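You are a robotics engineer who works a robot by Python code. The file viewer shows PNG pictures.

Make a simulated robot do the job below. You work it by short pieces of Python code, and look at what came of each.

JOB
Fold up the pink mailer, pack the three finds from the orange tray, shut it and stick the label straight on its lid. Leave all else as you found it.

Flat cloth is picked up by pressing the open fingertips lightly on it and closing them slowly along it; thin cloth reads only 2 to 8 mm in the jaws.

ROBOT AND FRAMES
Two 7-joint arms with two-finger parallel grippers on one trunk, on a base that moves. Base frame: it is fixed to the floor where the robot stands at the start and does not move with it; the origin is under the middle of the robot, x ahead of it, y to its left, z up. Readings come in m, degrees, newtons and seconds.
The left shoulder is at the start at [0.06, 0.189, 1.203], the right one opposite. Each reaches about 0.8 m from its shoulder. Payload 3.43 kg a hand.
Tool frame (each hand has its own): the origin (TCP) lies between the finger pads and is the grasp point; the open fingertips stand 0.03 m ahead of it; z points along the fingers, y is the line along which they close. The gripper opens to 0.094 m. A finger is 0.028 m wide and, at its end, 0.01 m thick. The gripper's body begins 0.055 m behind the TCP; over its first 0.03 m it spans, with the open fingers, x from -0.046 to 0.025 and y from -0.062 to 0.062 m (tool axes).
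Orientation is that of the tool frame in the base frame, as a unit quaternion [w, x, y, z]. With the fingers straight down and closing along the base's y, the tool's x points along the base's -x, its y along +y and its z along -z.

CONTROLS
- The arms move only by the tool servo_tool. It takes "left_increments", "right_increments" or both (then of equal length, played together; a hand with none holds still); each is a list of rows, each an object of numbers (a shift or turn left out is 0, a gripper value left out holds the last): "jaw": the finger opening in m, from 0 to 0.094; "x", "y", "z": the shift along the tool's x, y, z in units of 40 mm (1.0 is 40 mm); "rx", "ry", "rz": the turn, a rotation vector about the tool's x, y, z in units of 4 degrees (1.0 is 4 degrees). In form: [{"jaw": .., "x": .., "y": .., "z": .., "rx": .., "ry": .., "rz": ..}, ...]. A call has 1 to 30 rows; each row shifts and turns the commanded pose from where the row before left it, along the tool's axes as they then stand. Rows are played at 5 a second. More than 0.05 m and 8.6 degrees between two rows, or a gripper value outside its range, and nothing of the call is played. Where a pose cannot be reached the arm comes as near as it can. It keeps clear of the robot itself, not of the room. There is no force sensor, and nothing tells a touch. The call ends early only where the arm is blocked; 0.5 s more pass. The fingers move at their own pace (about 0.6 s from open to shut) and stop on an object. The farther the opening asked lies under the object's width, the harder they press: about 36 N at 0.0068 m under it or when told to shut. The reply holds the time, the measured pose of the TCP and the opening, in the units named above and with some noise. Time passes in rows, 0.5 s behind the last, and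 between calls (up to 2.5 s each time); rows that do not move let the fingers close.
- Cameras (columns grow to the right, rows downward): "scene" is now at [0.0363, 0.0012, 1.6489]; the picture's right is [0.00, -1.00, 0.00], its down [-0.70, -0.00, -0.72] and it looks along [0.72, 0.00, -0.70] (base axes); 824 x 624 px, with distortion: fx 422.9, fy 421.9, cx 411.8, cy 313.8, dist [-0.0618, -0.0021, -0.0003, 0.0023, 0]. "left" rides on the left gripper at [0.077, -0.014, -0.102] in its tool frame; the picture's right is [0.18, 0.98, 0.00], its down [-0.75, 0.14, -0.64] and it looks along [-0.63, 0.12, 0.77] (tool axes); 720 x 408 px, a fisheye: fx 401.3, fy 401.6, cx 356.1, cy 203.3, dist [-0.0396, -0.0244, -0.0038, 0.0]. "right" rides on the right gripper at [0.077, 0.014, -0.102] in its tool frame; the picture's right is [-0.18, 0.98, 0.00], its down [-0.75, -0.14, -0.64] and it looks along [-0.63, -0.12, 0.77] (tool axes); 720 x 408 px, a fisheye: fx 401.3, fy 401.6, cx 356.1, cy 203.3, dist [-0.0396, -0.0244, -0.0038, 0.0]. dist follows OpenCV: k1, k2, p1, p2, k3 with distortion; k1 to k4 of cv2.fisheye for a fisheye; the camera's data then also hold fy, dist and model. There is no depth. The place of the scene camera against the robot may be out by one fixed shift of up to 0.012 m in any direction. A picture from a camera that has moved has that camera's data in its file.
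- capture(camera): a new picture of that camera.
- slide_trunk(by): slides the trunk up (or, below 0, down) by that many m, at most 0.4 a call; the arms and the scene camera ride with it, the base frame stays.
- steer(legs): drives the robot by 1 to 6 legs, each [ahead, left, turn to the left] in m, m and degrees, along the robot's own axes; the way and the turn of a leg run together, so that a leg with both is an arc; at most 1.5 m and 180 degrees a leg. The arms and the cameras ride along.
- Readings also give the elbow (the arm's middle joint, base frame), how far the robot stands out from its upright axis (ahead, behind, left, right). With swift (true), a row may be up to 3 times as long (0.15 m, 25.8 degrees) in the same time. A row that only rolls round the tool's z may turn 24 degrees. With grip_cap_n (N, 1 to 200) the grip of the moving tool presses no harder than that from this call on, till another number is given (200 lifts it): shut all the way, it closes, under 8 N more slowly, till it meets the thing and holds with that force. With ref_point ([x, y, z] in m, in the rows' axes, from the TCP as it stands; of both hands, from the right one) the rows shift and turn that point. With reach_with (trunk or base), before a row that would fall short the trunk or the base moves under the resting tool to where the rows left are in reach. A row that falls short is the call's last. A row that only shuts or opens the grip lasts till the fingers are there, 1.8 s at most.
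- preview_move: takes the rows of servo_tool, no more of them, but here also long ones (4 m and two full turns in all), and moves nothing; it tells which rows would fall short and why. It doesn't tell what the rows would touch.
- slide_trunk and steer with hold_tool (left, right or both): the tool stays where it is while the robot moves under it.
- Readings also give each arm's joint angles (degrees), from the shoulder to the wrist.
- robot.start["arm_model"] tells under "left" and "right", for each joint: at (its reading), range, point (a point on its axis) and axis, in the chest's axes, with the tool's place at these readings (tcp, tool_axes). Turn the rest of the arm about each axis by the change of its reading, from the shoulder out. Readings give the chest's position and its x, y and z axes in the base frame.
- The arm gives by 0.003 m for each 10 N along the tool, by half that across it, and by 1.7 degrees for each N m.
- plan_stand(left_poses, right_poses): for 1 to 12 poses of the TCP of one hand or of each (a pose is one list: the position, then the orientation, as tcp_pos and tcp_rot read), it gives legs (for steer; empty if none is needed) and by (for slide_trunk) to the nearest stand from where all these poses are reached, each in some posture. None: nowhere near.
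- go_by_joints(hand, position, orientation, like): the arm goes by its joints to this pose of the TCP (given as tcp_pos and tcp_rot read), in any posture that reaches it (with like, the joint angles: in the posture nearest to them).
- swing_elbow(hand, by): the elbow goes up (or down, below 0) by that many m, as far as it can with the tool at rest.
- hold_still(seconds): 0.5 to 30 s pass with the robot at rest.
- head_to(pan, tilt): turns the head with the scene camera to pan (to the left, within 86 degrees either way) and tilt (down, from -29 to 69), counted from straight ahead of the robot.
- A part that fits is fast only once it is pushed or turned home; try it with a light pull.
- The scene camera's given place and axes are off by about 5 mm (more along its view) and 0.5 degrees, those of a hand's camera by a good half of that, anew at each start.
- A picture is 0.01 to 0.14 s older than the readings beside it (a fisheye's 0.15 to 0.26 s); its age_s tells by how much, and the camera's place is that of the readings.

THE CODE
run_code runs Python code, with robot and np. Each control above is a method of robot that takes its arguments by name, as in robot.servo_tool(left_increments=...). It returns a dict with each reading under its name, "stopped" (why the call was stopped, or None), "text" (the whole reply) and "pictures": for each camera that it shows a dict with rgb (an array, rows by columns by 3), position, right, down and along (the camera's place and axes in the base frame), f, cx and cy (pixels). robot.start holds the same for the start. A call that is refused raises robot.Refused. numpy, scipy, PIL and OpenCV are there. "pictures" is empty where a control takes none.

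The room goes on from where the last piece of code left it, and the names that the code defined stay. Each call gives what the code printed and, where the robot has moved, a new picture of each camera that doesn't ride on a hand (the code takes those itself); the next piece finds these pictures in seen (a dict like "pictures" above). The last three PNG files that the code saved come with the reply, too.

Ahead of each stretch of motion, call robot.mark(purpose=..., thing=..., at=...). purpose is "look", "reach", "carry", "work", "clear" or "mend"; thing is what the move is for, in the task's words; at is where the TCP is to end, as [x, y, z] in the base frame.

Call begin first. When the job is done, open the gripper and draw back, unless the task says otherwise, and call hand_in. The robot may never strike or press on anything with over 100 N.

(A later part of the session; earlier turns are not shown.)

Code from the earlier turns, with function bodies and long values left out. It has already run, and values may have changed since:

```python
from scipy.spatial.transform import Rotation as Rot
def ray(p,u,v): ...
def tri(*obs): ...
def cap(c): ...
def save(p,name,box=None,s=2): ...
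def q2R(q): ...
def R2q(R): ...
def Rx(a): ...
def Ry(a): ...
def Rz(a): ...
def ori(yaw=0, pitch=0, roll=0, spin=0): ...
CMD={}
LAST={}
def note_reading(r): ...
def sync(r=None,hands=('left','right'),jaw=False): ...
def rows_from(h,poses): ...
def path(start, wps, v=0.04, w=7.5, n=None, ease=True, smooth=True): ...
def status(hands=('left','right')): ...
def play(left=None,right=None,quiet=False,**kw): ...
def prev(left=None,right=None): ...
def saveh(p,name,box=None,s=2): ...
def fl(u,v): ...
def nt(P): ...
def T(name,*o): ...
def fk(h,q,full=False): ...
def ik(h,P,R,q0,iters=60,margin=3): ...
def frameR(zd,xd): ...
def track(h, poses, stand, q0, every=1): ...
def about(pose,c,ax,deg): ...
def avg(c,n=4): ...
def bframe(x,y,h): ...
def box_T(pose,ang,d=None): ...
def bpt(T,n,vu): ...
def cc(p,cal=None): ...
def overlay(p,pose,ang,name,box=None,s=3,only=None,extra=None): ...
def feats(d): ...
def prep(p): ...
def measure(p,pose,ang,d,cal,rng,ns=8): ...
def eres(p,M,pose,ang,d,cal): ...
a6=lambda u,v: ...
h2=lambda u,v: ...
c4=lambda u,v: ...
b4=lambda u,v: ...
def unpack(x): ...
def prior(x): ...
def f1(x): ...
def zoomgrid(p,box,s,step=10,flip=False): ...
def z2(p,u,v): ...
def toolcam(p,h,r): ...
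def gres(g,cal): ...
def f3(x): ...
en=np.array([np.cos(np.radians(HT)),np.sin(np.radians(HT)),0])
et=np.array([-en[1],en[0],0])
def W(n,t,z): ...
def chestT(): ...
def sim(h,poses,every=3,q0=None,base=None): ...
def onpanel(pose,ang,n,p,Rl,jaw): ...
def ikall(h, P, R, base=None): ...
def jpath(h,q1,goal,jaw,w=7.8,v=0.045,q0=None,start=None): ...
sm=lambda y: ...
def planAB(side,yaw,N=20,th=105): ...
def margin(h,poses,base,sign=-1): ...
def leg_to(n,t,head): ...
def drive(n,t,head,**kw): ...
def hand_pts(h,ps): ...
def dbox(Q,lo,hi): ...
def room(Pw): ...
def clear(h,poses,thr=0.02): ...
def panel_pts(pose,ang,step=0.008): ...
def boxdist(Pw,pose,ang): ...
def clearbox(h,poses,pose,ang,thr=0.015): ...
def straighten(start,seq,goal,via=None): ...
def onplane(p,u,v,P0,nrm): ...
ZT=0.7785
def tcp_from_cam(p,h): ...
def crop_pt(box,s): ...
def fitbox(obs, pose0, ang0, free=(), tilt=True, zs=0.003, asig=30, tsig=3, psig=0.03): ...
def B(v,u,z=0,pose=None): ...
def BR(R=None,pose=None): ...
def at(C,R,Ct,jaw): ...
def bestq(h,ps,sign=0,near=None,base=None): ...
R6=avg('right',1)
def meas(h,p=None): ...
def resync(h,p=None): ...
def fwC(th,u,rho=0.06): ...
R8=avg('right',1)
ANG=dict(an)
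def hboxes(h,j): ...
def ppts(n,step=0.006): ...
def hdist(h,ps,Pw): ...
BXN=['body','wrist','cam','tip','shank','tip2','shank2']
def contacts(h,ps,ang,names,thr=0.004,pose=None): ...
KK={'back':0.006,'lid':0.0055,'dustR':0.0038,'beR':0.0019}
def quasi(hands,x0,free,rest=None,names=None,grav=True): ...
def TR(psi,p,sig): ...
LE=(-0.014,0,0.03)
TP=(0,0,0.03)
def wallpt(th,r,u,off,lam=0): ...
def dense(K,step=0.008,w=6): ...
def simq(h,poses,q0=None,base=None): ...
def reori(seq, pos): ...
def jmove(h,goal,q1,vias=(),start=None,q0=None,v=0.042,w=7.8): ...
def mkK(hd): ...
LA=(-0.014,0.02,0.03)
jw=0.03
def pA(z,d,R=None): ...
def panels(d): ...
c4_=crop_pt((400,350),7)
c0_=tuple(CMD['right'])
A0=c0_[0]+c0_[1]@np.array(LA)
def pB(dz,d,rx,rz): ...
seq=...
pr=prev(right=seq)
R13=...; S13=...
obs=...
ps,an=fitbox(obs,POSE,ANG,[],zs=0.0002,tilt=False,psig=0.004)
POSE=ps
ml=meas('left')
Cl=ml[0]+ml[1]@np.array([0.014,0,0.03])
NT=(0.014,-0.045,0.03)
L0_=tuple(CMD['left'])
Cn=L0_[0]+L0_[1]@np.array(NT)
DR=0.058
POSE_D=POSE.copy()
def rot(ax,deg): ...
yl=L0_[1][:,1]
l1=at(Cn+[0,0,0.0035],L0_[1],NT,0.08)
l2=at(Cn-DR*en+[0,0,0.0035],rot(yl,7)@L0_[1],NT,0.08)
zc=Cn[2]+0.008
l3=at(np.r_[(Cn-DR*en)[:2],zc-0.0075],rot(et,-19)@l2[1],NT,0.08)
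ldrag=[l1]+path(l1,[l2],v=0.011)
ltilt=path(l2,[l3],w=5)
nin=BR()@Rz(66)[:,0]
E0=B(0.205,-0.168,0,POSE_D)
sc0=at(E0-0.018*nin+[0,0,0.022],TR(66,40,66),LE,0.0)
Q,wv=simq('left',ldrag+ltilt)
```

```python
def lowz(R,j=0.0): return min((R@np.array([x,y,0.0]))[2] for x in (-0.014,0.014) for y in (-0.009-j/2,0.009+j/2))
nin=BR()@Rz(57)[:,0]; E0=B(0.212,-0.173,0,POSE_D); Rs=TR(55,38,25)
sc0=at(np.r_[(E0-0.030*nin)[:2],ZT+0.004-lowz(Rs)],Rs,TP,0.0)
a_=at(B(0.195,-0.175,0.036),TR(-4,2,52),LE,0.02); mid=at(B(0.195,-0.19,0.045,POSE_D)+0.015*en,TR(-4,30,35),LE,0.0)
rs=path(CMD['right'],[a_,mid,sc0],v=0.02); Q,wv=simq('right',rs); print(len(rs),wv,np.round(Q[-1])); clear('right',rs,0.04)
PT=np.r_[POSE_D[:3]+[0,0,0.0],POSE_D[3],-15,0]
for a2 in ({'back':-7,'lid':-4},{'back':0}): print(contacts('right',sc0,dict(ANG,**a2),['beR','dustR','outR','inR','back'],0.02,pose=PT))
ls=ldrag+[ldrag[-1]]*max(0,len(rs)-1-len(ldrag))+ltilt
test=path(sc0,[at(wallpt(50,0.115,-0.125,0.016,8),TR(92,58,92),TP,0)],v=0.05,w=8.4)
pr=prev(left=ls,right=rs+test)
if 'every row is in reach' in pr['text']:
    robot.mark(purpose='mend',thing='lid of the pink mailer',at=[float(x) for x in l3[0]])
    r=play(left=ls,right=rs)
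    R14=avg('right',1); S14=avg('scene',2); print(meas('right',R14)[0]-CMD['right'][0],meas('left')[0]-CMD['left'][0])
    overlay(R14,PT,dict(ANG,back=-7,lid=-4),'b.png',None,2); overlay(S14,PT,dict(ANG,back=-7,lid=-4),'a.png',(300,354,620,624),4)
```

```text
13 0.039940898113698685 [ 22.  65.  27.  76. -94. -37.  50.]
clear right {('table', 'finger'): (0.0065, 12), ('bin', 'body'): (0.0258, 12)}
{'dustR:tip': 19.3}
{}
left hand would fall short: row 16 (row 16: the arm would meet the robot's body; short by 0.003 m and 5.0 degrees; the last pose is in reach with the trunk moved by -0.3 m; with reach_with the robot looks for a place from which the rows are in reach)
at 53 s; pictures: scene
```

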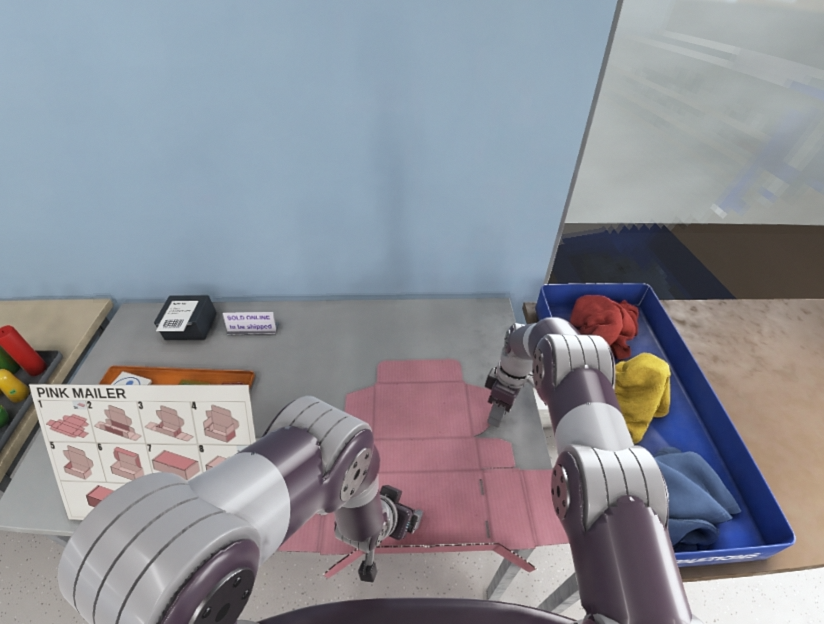

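```python
l2=at(Cn-DR*en+[0,0,0.0035],rot(yl,15)@L0_[1],NT,0.08)
l3=at(np.r_[(Cn-DR*en)[:2],zc-0.0095],rot(et,-19)@l2[1],NT,0.08); print('pitch check',np.degrees(np.arccos(-l3[1][2,2])),[nt(l3[0]+l3[1]@np.array([x,y,0.03])) for x,y in((0.014,-0.045),(0.014,0.045),(-0.014,0.045))])
ldrag=[l1]+path(l1,[l2],v=0.011); ltilt=path(l2,[l3],w=5)
ls=ldrag+[ldrag[-1]]*max(0,len(rs)-1-len(ldrag))+ltilt
Q,wv=simq('left',ls); print(np.round(Q[::4]),wv)
pr=prev(left=ls,right=rs+test)
if 'every row is in reach' in pr['text']:
    robot.mark(purpose='mend',thing='lid of the pink mailer',at=[float(x) for x in l3[0]])
    r=play(left=ls,right=rs)
    R14=avg('right',1); S14=avg('scene',2); print(meas('right',R14)[0]-CMD['right'][0],meas('left')[0]-CMD['left'][0])
    overlay(R14,PT,dict(ANG,back=-7,lid=-4),'b.png',None,2); overlay(S14,PT,dict(ANG,back=-7,lid=-4),'a.png',(300,354,620,624),4)
```

```text
pitch check 30.279282242929124 [array([ 0.4629, -0.2738,  0.7742]), array([ 0.499 , -0.1923,  0.7866]), array([ 0.5206, -0.2039,  0.8002])]
[[-28.  25.  84.  71.   3. -28.   0.]
 [-32.  24.  81.  75.   7. -17.   0.]
 [-34.  24.  80.  76.   8. -12.   0.]
 [-35.  24.  80.  78.  13. -16.  -3.]
 [-46.  25.  86.  79.  28. -39.  -6.]] 0.056377262570198775
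every row is in reach
STOPPED stopped in row 17 (right hand): the arm was blocked; the commanded pose is now the measured one
clock: 60.1
left_tcp_pos: [0.5334, -0.0198, 0.8154]
left_tcp_rot: [0.252, 0.01, 0.966, 0.064]
left_opening: 0.0798
left_joint angles: [-46.9, 24.4, 86.5, 79.5, 28.1, -39.1, -5.0]
left_elbow: [0.4462, -0.0474, 1.2675]
right_tcp_pos: [0.8261, -0.1762, 0.8153]
right_tcp_rot: [0.185, -0.405, 0.854, 0.268]
right_opening: 0.0001
right_joint angles: [22.0, 63.6, 30.5, 73.4, -94.8, -37.2, 50.4]
right_elbow: [0.7105, -0.3062, 1.2368]
left joints allow a turn about the tool's z of: [170.0, -20.0]
right joints allow a turn about the tool's z of: [130.0, -260.0]
trunk travel left (down, up): [-0.783, 0.207]
robot x, y, heading: [0.2855, -0.1685, 24.2]
stands out: [0.519, 0.263, 0.28, 0.393]
chest position: [0.2847, -0.1689, 1.21]
chest axes: [[0.9122, 0.4096, -0.0012], [-0.4096, 0.9122, 0.0008], [0.0014, -0.0003, 1.0]]
head pan, tilt: [0.2, 44.1]
stopped in row 17 (right hand): the arm was blocked; the commanded pose is now the measured one
t 60.1 rows 17
left pos [ 0.5334 -0.0198  0.8154] err mm [ 1.6 -1.2  2.3] rot err [-0.6  0.   0.3] jaw 0.0798 q [-46.9, 24.4, 86.5, 79.5, 28.1, -39.1, -5.0]
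right pos [ 0.8261 -0.1762  0.8153] err mm [-0.6 -1.1 -1.1] rot err [0.  0.  0.1] jaw 0.0001 q [22.0, 63.6, 30.5, 73.4, -94.8, -37.2, 50.4]
[-0.0017 -0.0012  0.    ] [ 0.0017 -0.0019  0.0024]
at 60 s; pictures: scene, b.png, a.png
```

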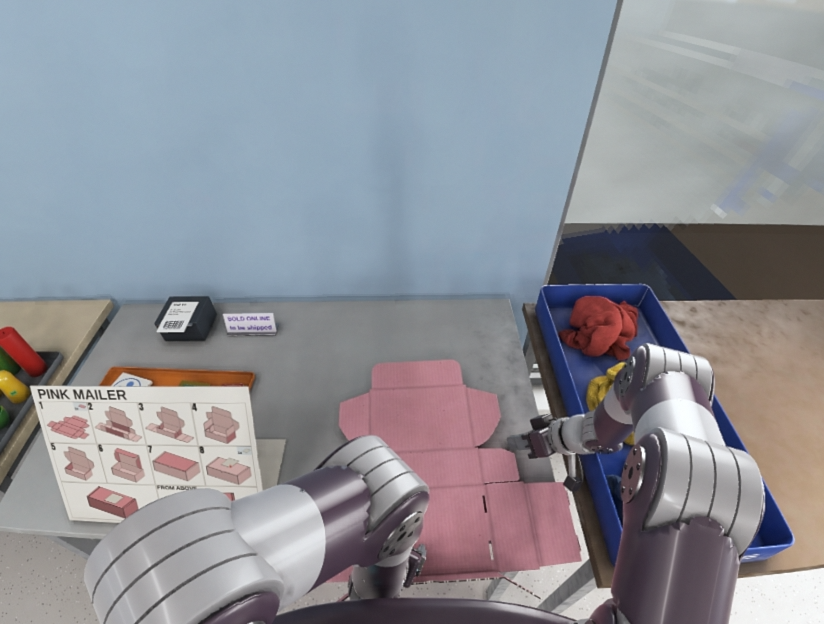

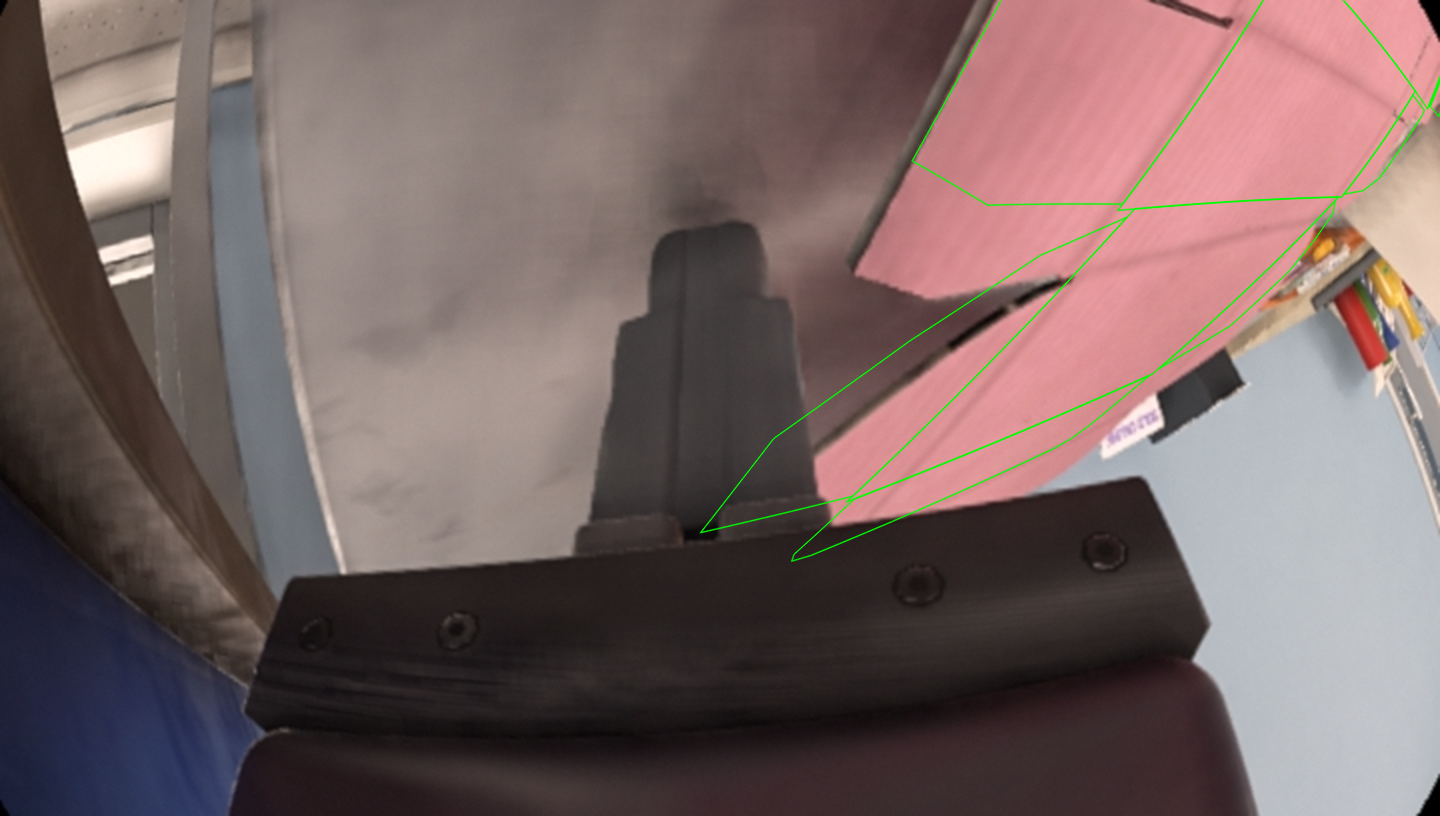

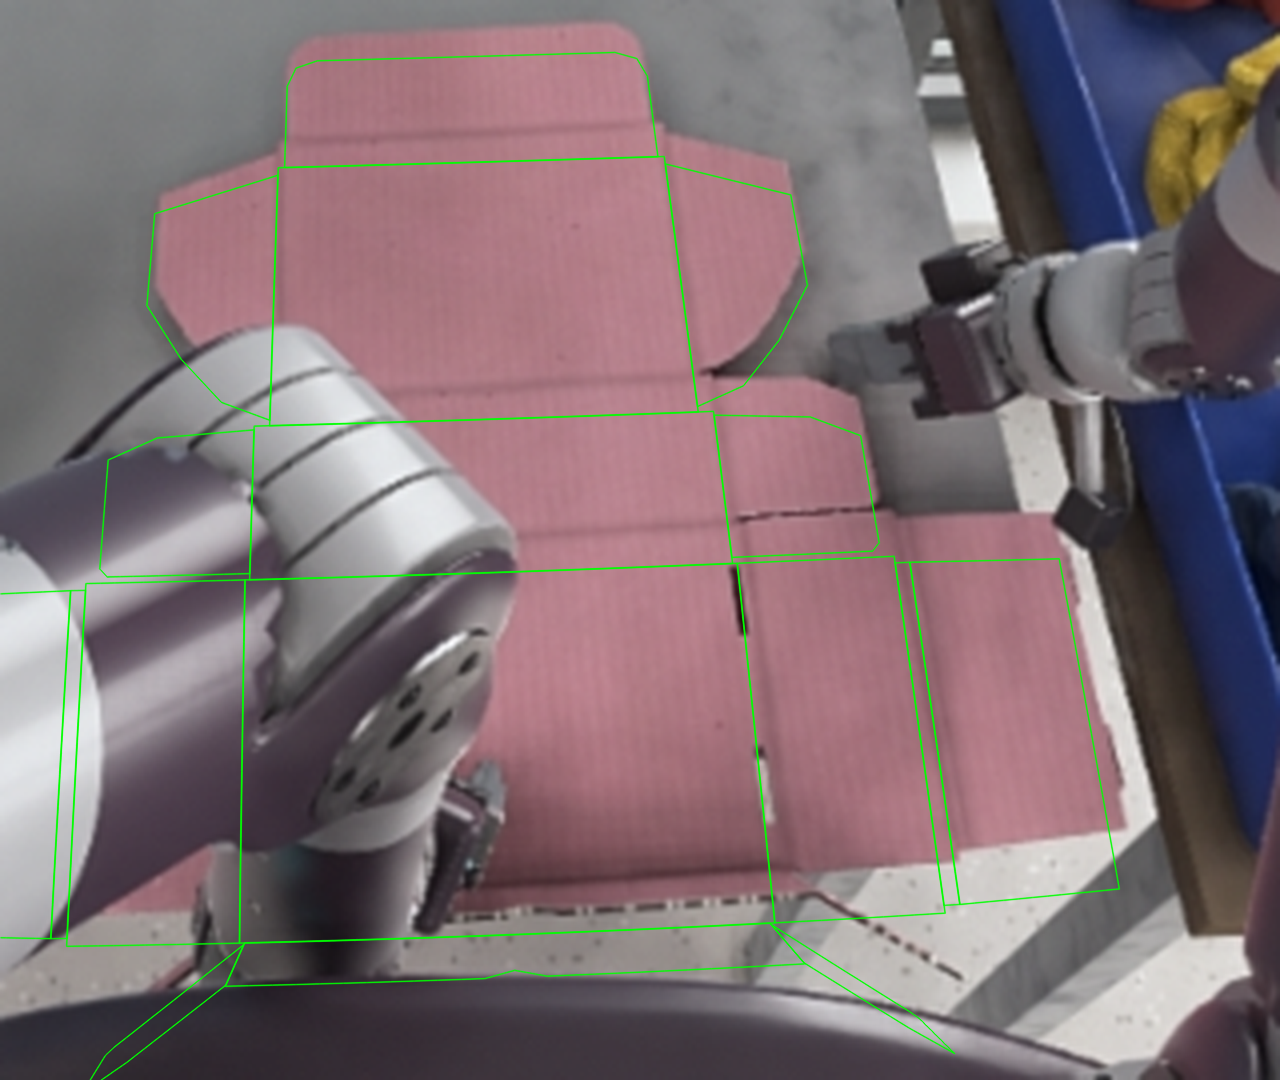

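```python
c5=crop_pt((300,354),4)
obs=[(R14,'beR',0,h2(1230,22)),(R14,'dustR',0,h2(1070,280)),(R14,'beR',4,h2(927,298)),(R14,'beR',3,h2(857,272)),(R14,'dustR',('l',2,3),h2(822,452)),(R14,'dustR',('l',1,2),h2(950,350)),
 (S14,'lid',2,c5(663,124)),(S14,'lid',1,c5(280,142)),(S14,'dustR',4,c5(789,161)),(S14,'dustL',4,c5(161,196)),(S14,'dustR',0,c5(700,372)),(S14,'beR',0,c5(738,518)),(S14,'beR',3,c5(858,398)),(S14,'inR',1,c5(1126,826)),(S14,'inR',2,c5(1055,513)),(S14,'floor',3,c5(785,868)),(S14,'front',5,c5(815,893)),(S14,'tuck',('l',3,4),c5(460,29))]
ps,an=fitbox(obs,PT+[0.015,0.007,0,0,0,0],dict(ANG,back=-5,lid=-3),['back','lid','tuck','front'],zs=0.02,tilt=True,tsig=20,asig=10)
PT2,AT2=ps,an; P_,T_=box_T(ps,an); print([np.round(nt(x),3) for x in bpt(T_,'dustR',P_['dustR'][3])]); print([np.round(nt(x),3) for x in bpt(T_,'beR',P_['beR'][3])])
m=meas('right',R14); mr=(m[0],m[1],0.0); clear('right',[mr],0.06); print(nt(m[0]+m[1]@np.array(TP)))
overlay(R14,ps,an,'b.png',None,2); save(S14,'a.png',(480,330,720,560),5)
```

```text
[[0.7, -1.1], [1.8, -1.7], [0.8, -0.5], [-3.5, 3.3], [-2.3, 0.0], [0.6, 0.0], [-0.2, -1.2], [0.2, -0.5], [-0.2, -1.7], [-0.1, -1.8], [-1.1, -1.2], [-1.9, -0.8], [-0.1, -1.4], [1.9, 1.1], [0.3, -0.8], [-0.3, 0.2], [-2.0, 0.1], [0.1, 0.0]]
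nt [ 0.5101 -0.2944  0.787 ] skew 1.8 tilt [-6.8 -2.4] {'back': (2.9, 2.2), 'lid': (-3.6, 1.1), 'tuck': (-3.4, 2.8), 'front': (76.8, 2.7)}
[array([ 0.672, -0.402,  0.814]), array([ 0.683, -0.428,  0.817]), array([ 0.708, -0.45 ,  0.82 ]), array([ 0.741, -0.47 ,  0.824]), array([ 0.797, -0.468,  0.831]), array([ 0.819, -0.398,  0.83 ])]
[array([ 0.595, -0.413,  0.802]), array([ 0.597, -0.484,  0.805]), array([ 0.601, -0.488,  0.806]), array([ 0.655, -0.486,  0.815]), array([ 0.665, -0.461,  0.816]), array([ 0.667, -0.41 ,  0.814])]
clear right {('table', 'finger'): (0.0065, 0), ('table', 'body'): (0.0528, 0), ('nb', 'body'): (0.0406, 0), ('bin', 'body'): (0.0253, 0)}
[ 0.6891 -0.4854  0.7928]
at 60 s; pictures: b.png, a.png
```

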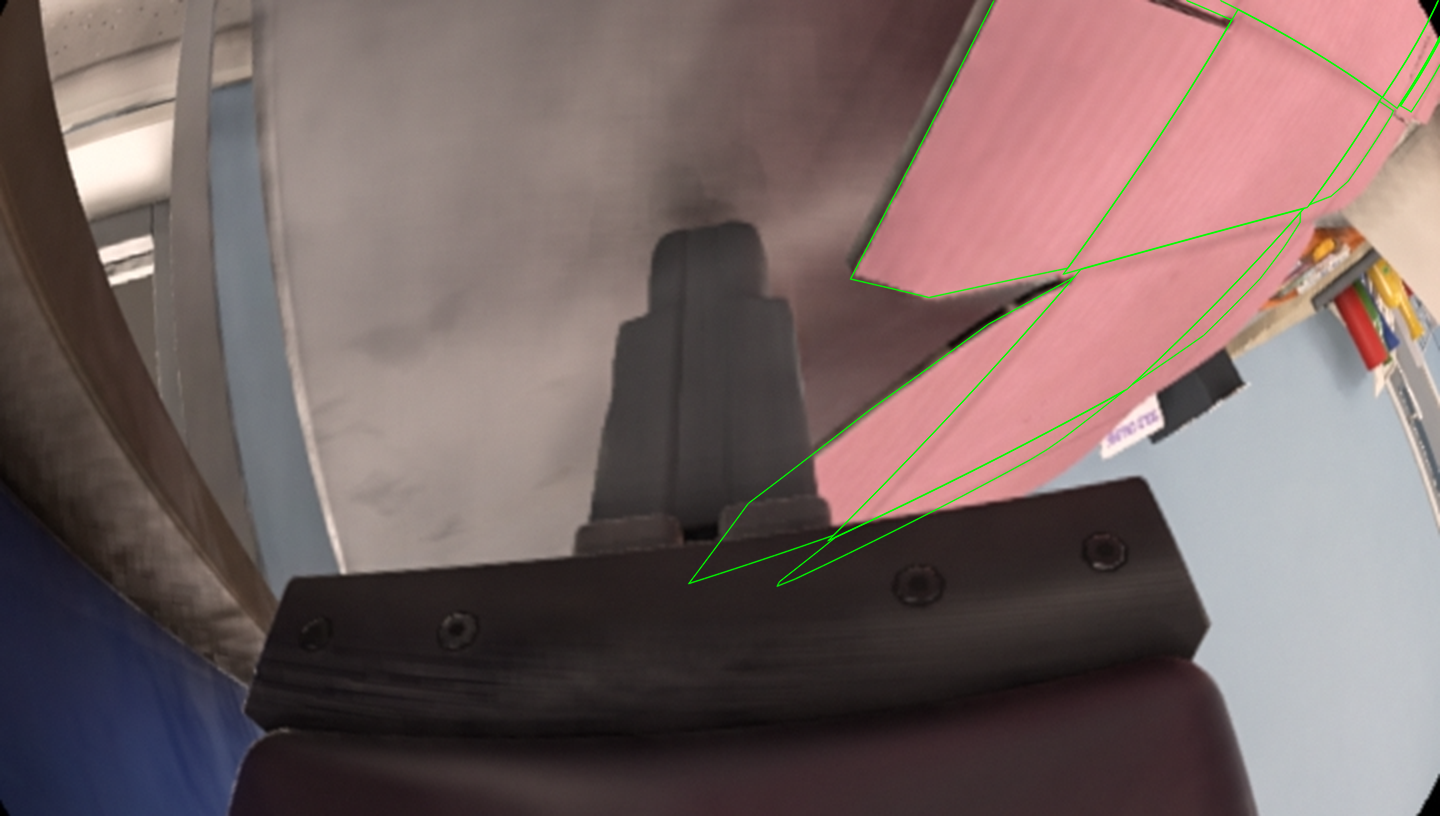

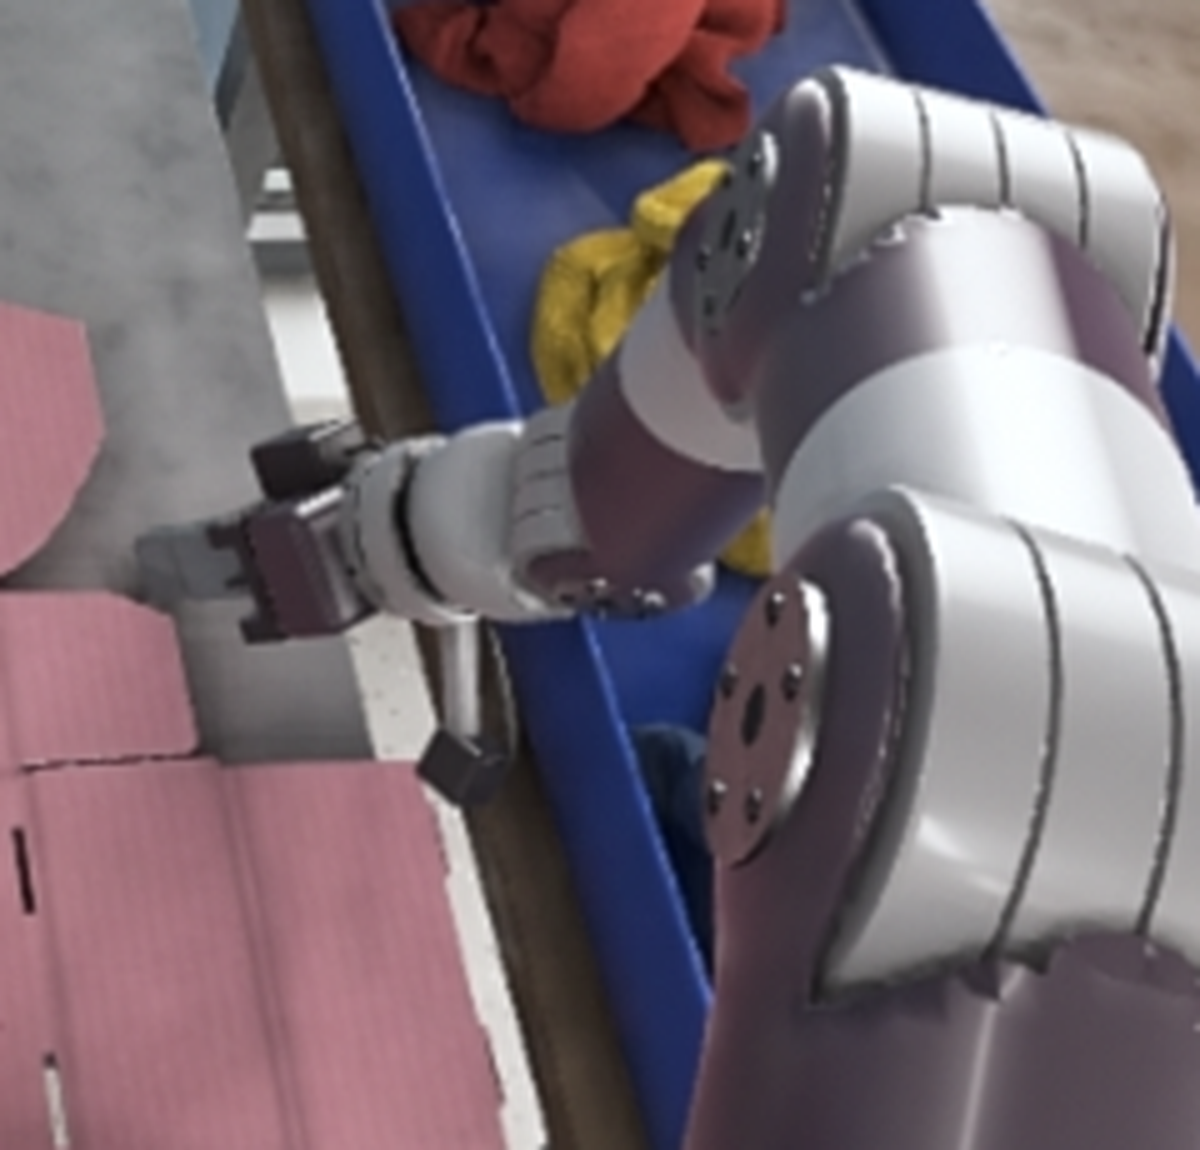

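```python
resync('right',R14); resync('left')
l4=(CMD['left'][0]-[0,0,0.0035],CMD['left'][1],0.08)
Rs=TR(62,44,45)
sc1=at(W(0.702,-0.470,ZT+0.008-lowz(Rs)),Rs,TP,0.0)
Rs2=TR(66,46,55)
sc2=at(W(0.717,-0.437,ZT+0.010-lowz(Rs2)),Rs2,TP,0.0)
PT3=PT2.copy(); PT3[4]-=6; PT3[2]+=0.002
rs=path(CMD['right'],[sc1,sc2],v=0.012)
for k in (sc1,sc2): print(contacts('right',k,AT2,['beR','dustR','outR','inR','back','lid'],0.012,pose=PT3),contacts('right',k,AT2,['beR','dustR','outR','inR','back','lid'],0.012,pose=PT2))
clear('right',rs,0.04)
pr=prev(left=[l4],right=rs)
if 'every row is in reach' in pr['text']:
    robot.mark(purpose='reach',thing='lid of the pink mailer',at=[float(x) for x in sc2[0]])
    r=play(left=path(CMD['left'],[l4],n=2),right=rs)
    R15=avg('right',1); S15=avg('scene',2); print(meas('right',R15)[0]-CMD['right'][0],meas('left')[0]-CMD['left'][0])
    overlay(R15,PT3,AT2,'b.png',None,2); overlay(S15,PT3,AT2,'a.png',(300,334,620,604),4)
```

```text
{'inR:cam': 8.1} {}
{'dustR:tip': 10.9, 'dustR:shank': 2.6} {'dustR:tip': -5.6, 'dustR:shank': -4.8}
clear right {('table', 'finger'): (0.007, 0), ('table', 'body'): (0.0363, 6), ('nb', 'body'): (0.0273, 3), ('bin', 'body'): (0.0238, 2)}
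every row is in reach
t 61.9 rows 7
left pos [ 0.5317 -0.0196  0.8121] err mm [-1.7  0.6  0.1] rot err [-0.1 -0.  -0. ] jaw 0.0797 q [-47.0, 27.7, 83.0, 81.7, 27.2, -40.8, -3.7]
right pos [ 0.8333 -0.1249  0.8201] err mm [-0.7 -0.8 -0.4] rot err [-0.3  0.1  0.1] jaw 0.0001 q [18.2, 70.7, 26.6, 63.3, -104.4, -47.6, 37.8]
[ 0.0005 -0.0018 -0.0007] [-0.0021  0.0002 -0.0008]
at 62 s; pictures: scene, b.png, a.png
```

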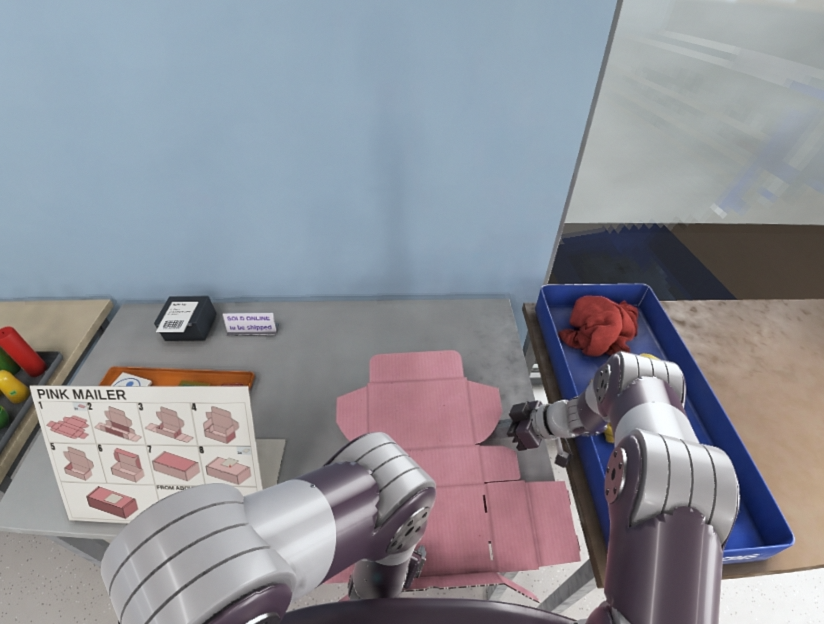

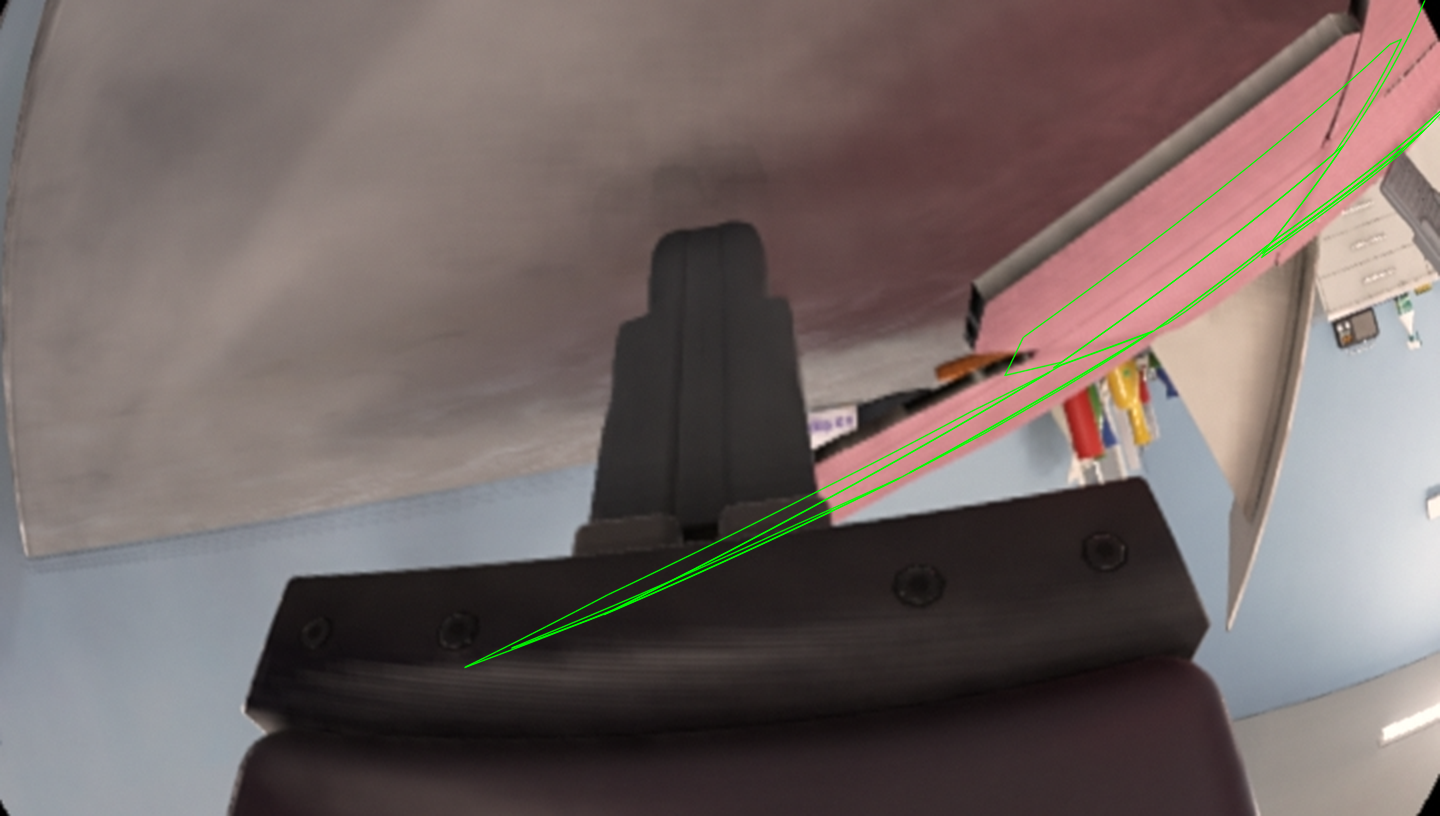

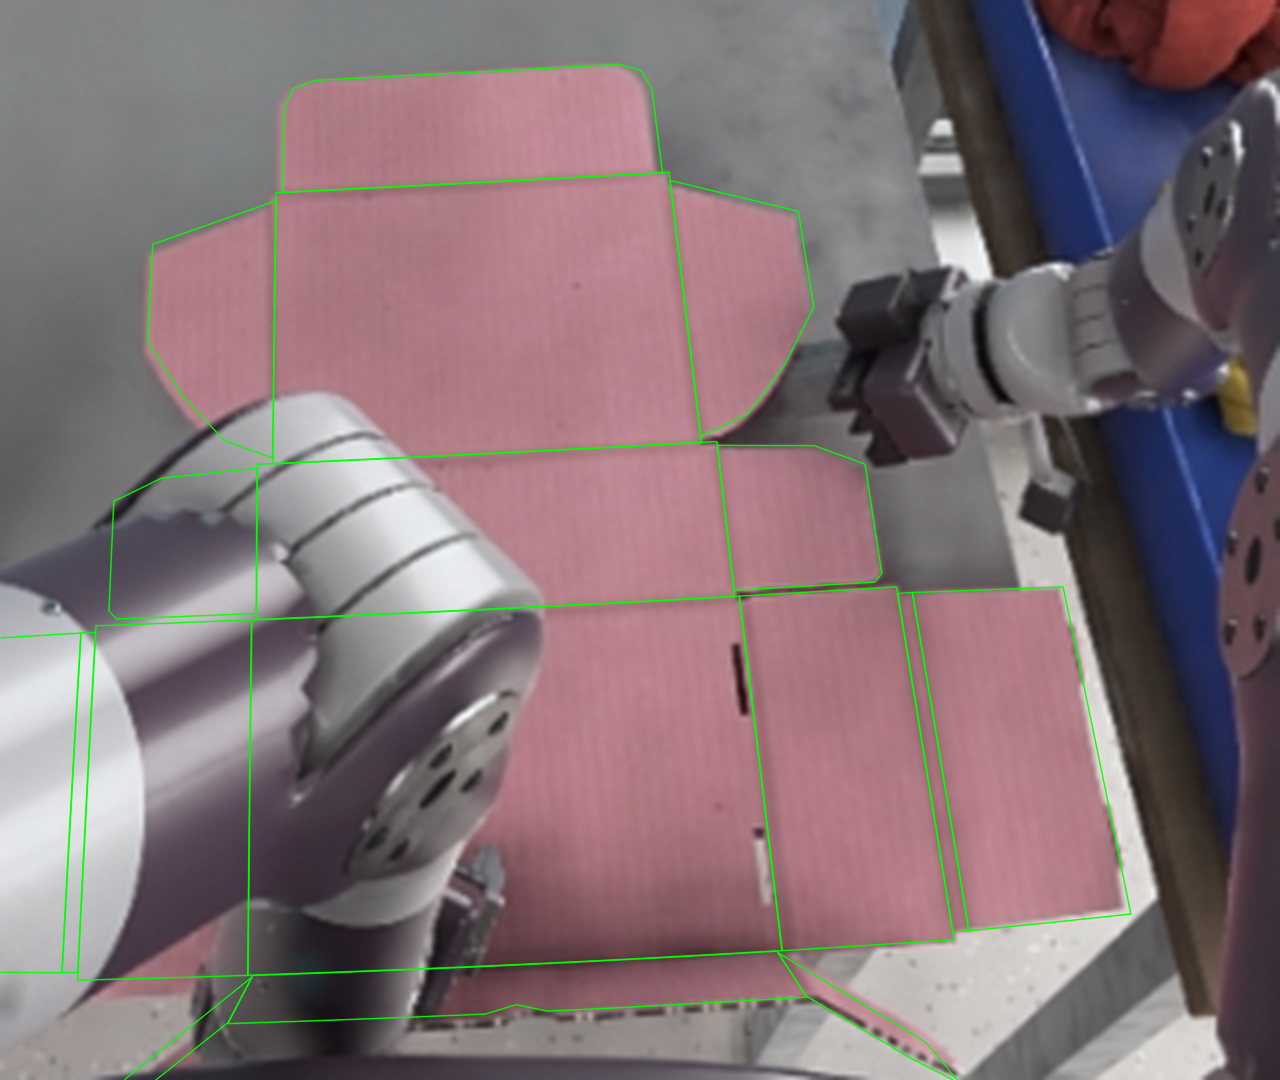

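```python
import inspect
ps=avg('scene');pl=avg('left');pr=avg('right')
save(ps,'s.png');saveh(pl,'l.png');saveh(pr,'r.png')
```

```text
at 62 s; pictures: s.png, l.png, r.png
```

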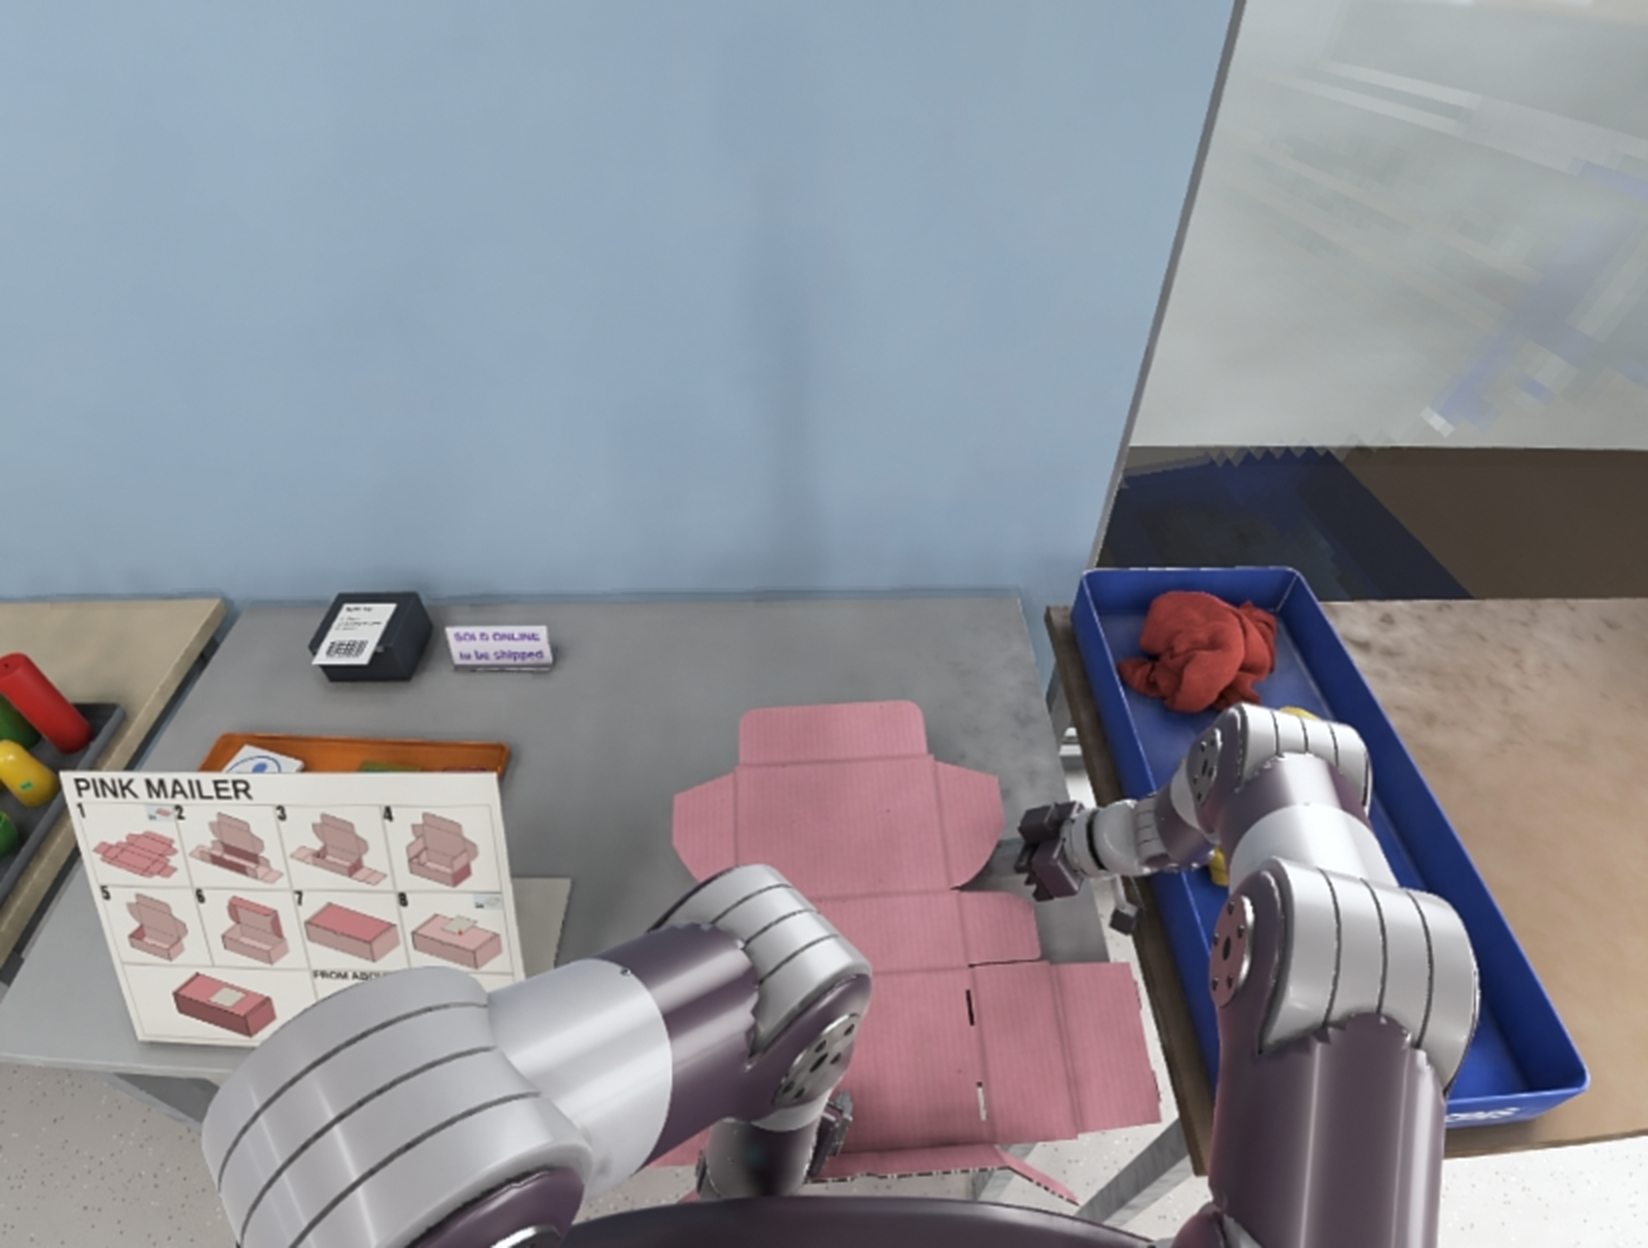

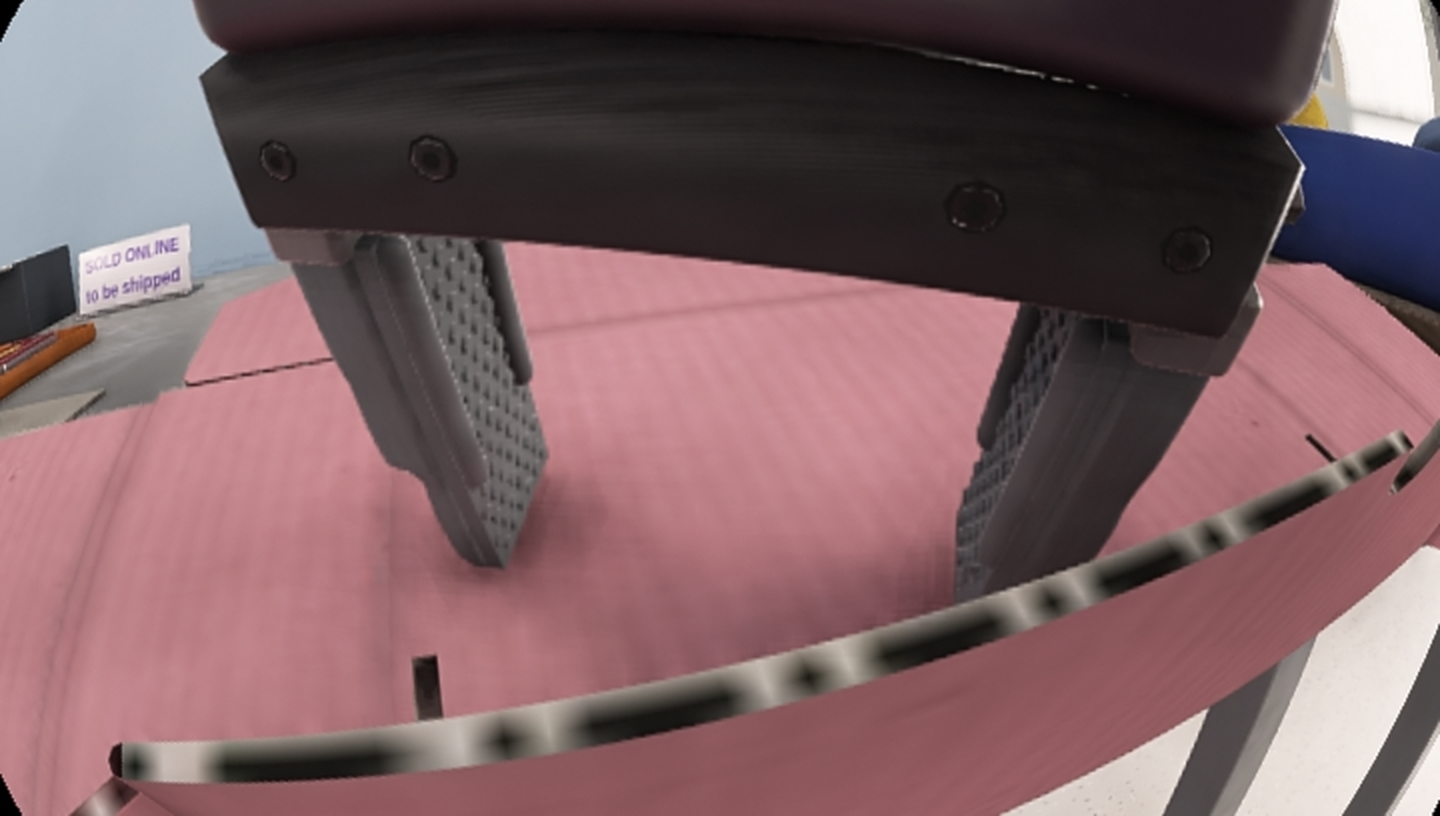

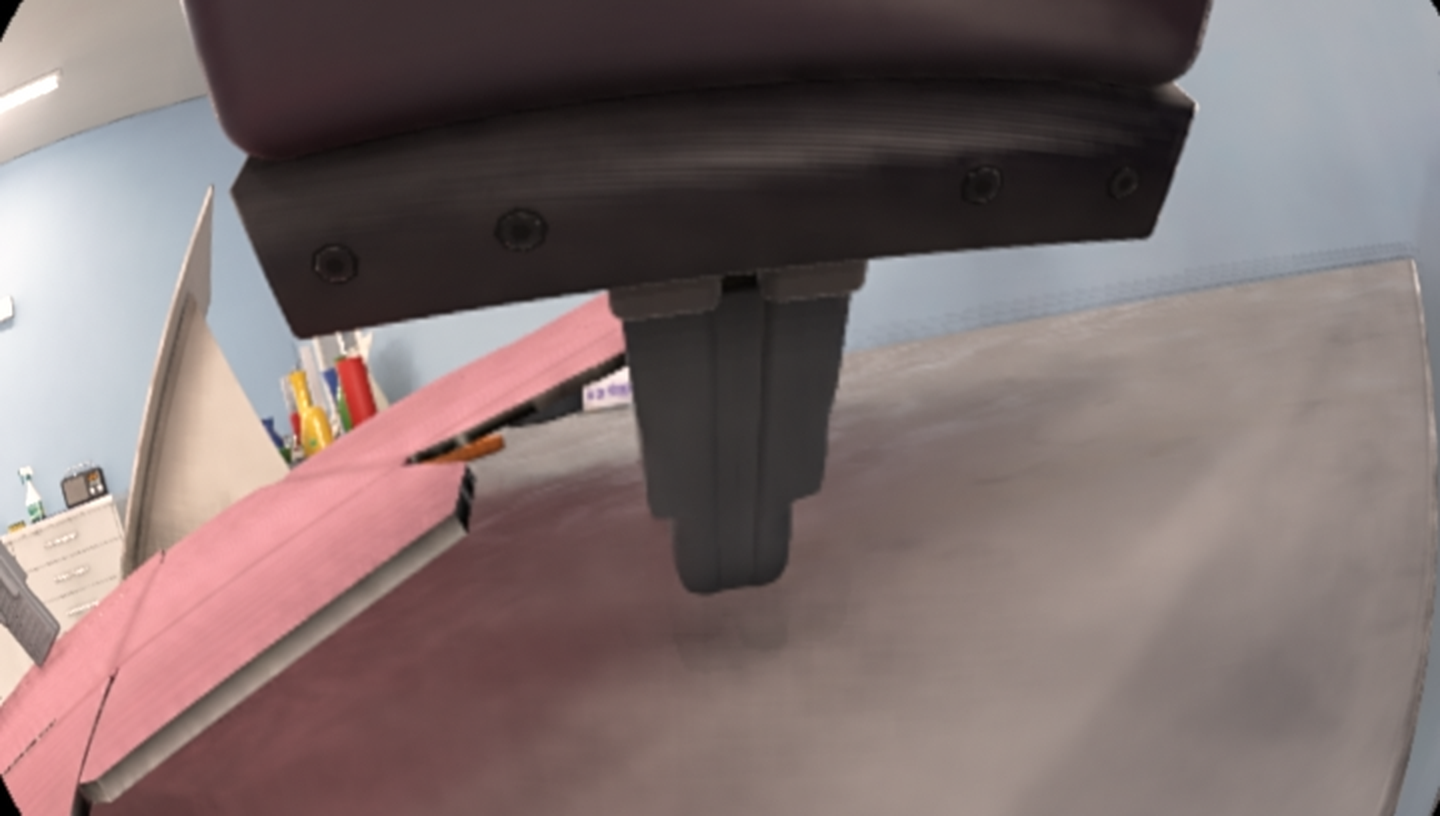

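```python
print(l2, nt(l2[0]+l2[1]@np.array(NT)), nt(l2[0]+l2[1]@np.array([0.014,0.045,0.03])))
L0=tuple(CMD['left']); R0=tuple(CMD['right'])
print(nt(L0[0]+L0[1]@np.array(NT)), nt(L0[0]+L0[1]@np.array([0.014,0.045,0.03])))
print(nt(R0[0]+R0[1]@np.array(TP)), LE, TP)
print(LAST['left_tcp_pos'],LAST['chest position'])
ntip=L0[0]+L0[1]@np.array(NT)
la=at(np.r_[ntip[:2]+en[:2]*(-0.0005),0.7785],l2[1],NT,0.08)
lb=(la[0]+en*0.055,la[1],0.08)
LP=path(L0,[la],v=0.02,w=5)+path(la,[lb],v=0.018)
n1=len(path(L0,[la],v=0.02,w=5))
ra=(R0[0]+en*0.003,R0[1],0); rb=(ra[0]+en*0.055,ra[1],0)
RP=path(R0,[ra],n=n1)+path(ra,[rb],n=len(LP)-n1)
print(len(LP),len(RP))
prev(left=LP,right=RP); clear('right',RP); clear('left',LP)
sim('right',RP);sim('left',LP)
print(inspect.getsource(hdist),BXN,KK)
```

```text
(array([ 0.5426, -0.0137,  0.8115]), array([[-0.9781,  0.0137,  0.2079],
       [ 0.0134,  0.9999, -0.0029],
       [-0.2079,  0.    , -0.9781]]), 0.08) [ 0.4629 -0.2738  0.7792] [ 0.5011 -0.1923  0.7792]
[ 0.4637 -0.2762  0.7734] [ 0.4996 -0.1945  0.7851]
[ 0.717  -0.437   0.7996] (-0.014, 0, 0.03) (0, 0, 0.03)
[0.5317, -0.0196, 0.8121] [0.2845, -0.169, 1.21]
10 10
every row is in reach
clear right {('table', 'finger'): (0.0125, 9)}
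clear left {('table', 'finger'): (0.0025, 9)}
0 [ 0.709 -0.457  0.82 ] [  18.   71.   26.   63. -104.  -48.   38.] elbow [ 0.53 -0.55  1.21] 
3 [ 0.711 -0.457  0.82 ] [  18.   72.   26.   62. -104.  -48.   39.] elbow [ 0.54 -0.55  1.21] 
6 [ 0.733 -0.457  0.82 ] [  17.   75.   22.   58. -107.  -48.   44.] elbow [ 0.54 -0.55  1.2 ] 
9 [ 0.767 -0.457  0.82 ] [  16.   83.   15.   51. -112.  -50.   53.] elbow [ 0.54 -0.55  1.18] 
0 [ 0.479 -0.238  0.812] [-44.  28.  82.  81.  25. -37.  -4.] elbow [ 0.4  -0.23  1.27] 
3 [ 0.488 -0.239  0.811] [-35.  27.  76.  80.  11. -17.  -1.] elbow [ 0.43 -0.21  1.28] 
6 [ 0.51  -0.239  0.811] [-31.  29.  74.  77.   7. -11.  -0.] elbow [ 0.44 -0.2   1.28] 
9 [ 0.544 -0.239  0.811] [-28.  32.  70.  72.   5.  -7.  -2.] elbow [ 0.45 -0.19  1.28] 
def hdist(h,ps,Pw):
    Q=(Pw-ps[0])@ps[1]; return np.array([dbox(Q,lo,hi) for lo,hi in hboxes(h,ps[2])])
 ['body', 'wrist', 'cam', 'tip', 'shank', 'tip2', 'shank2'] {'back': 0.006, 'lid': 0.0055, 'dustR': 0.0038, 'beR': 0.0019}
at 62 s; pictures: scene
```

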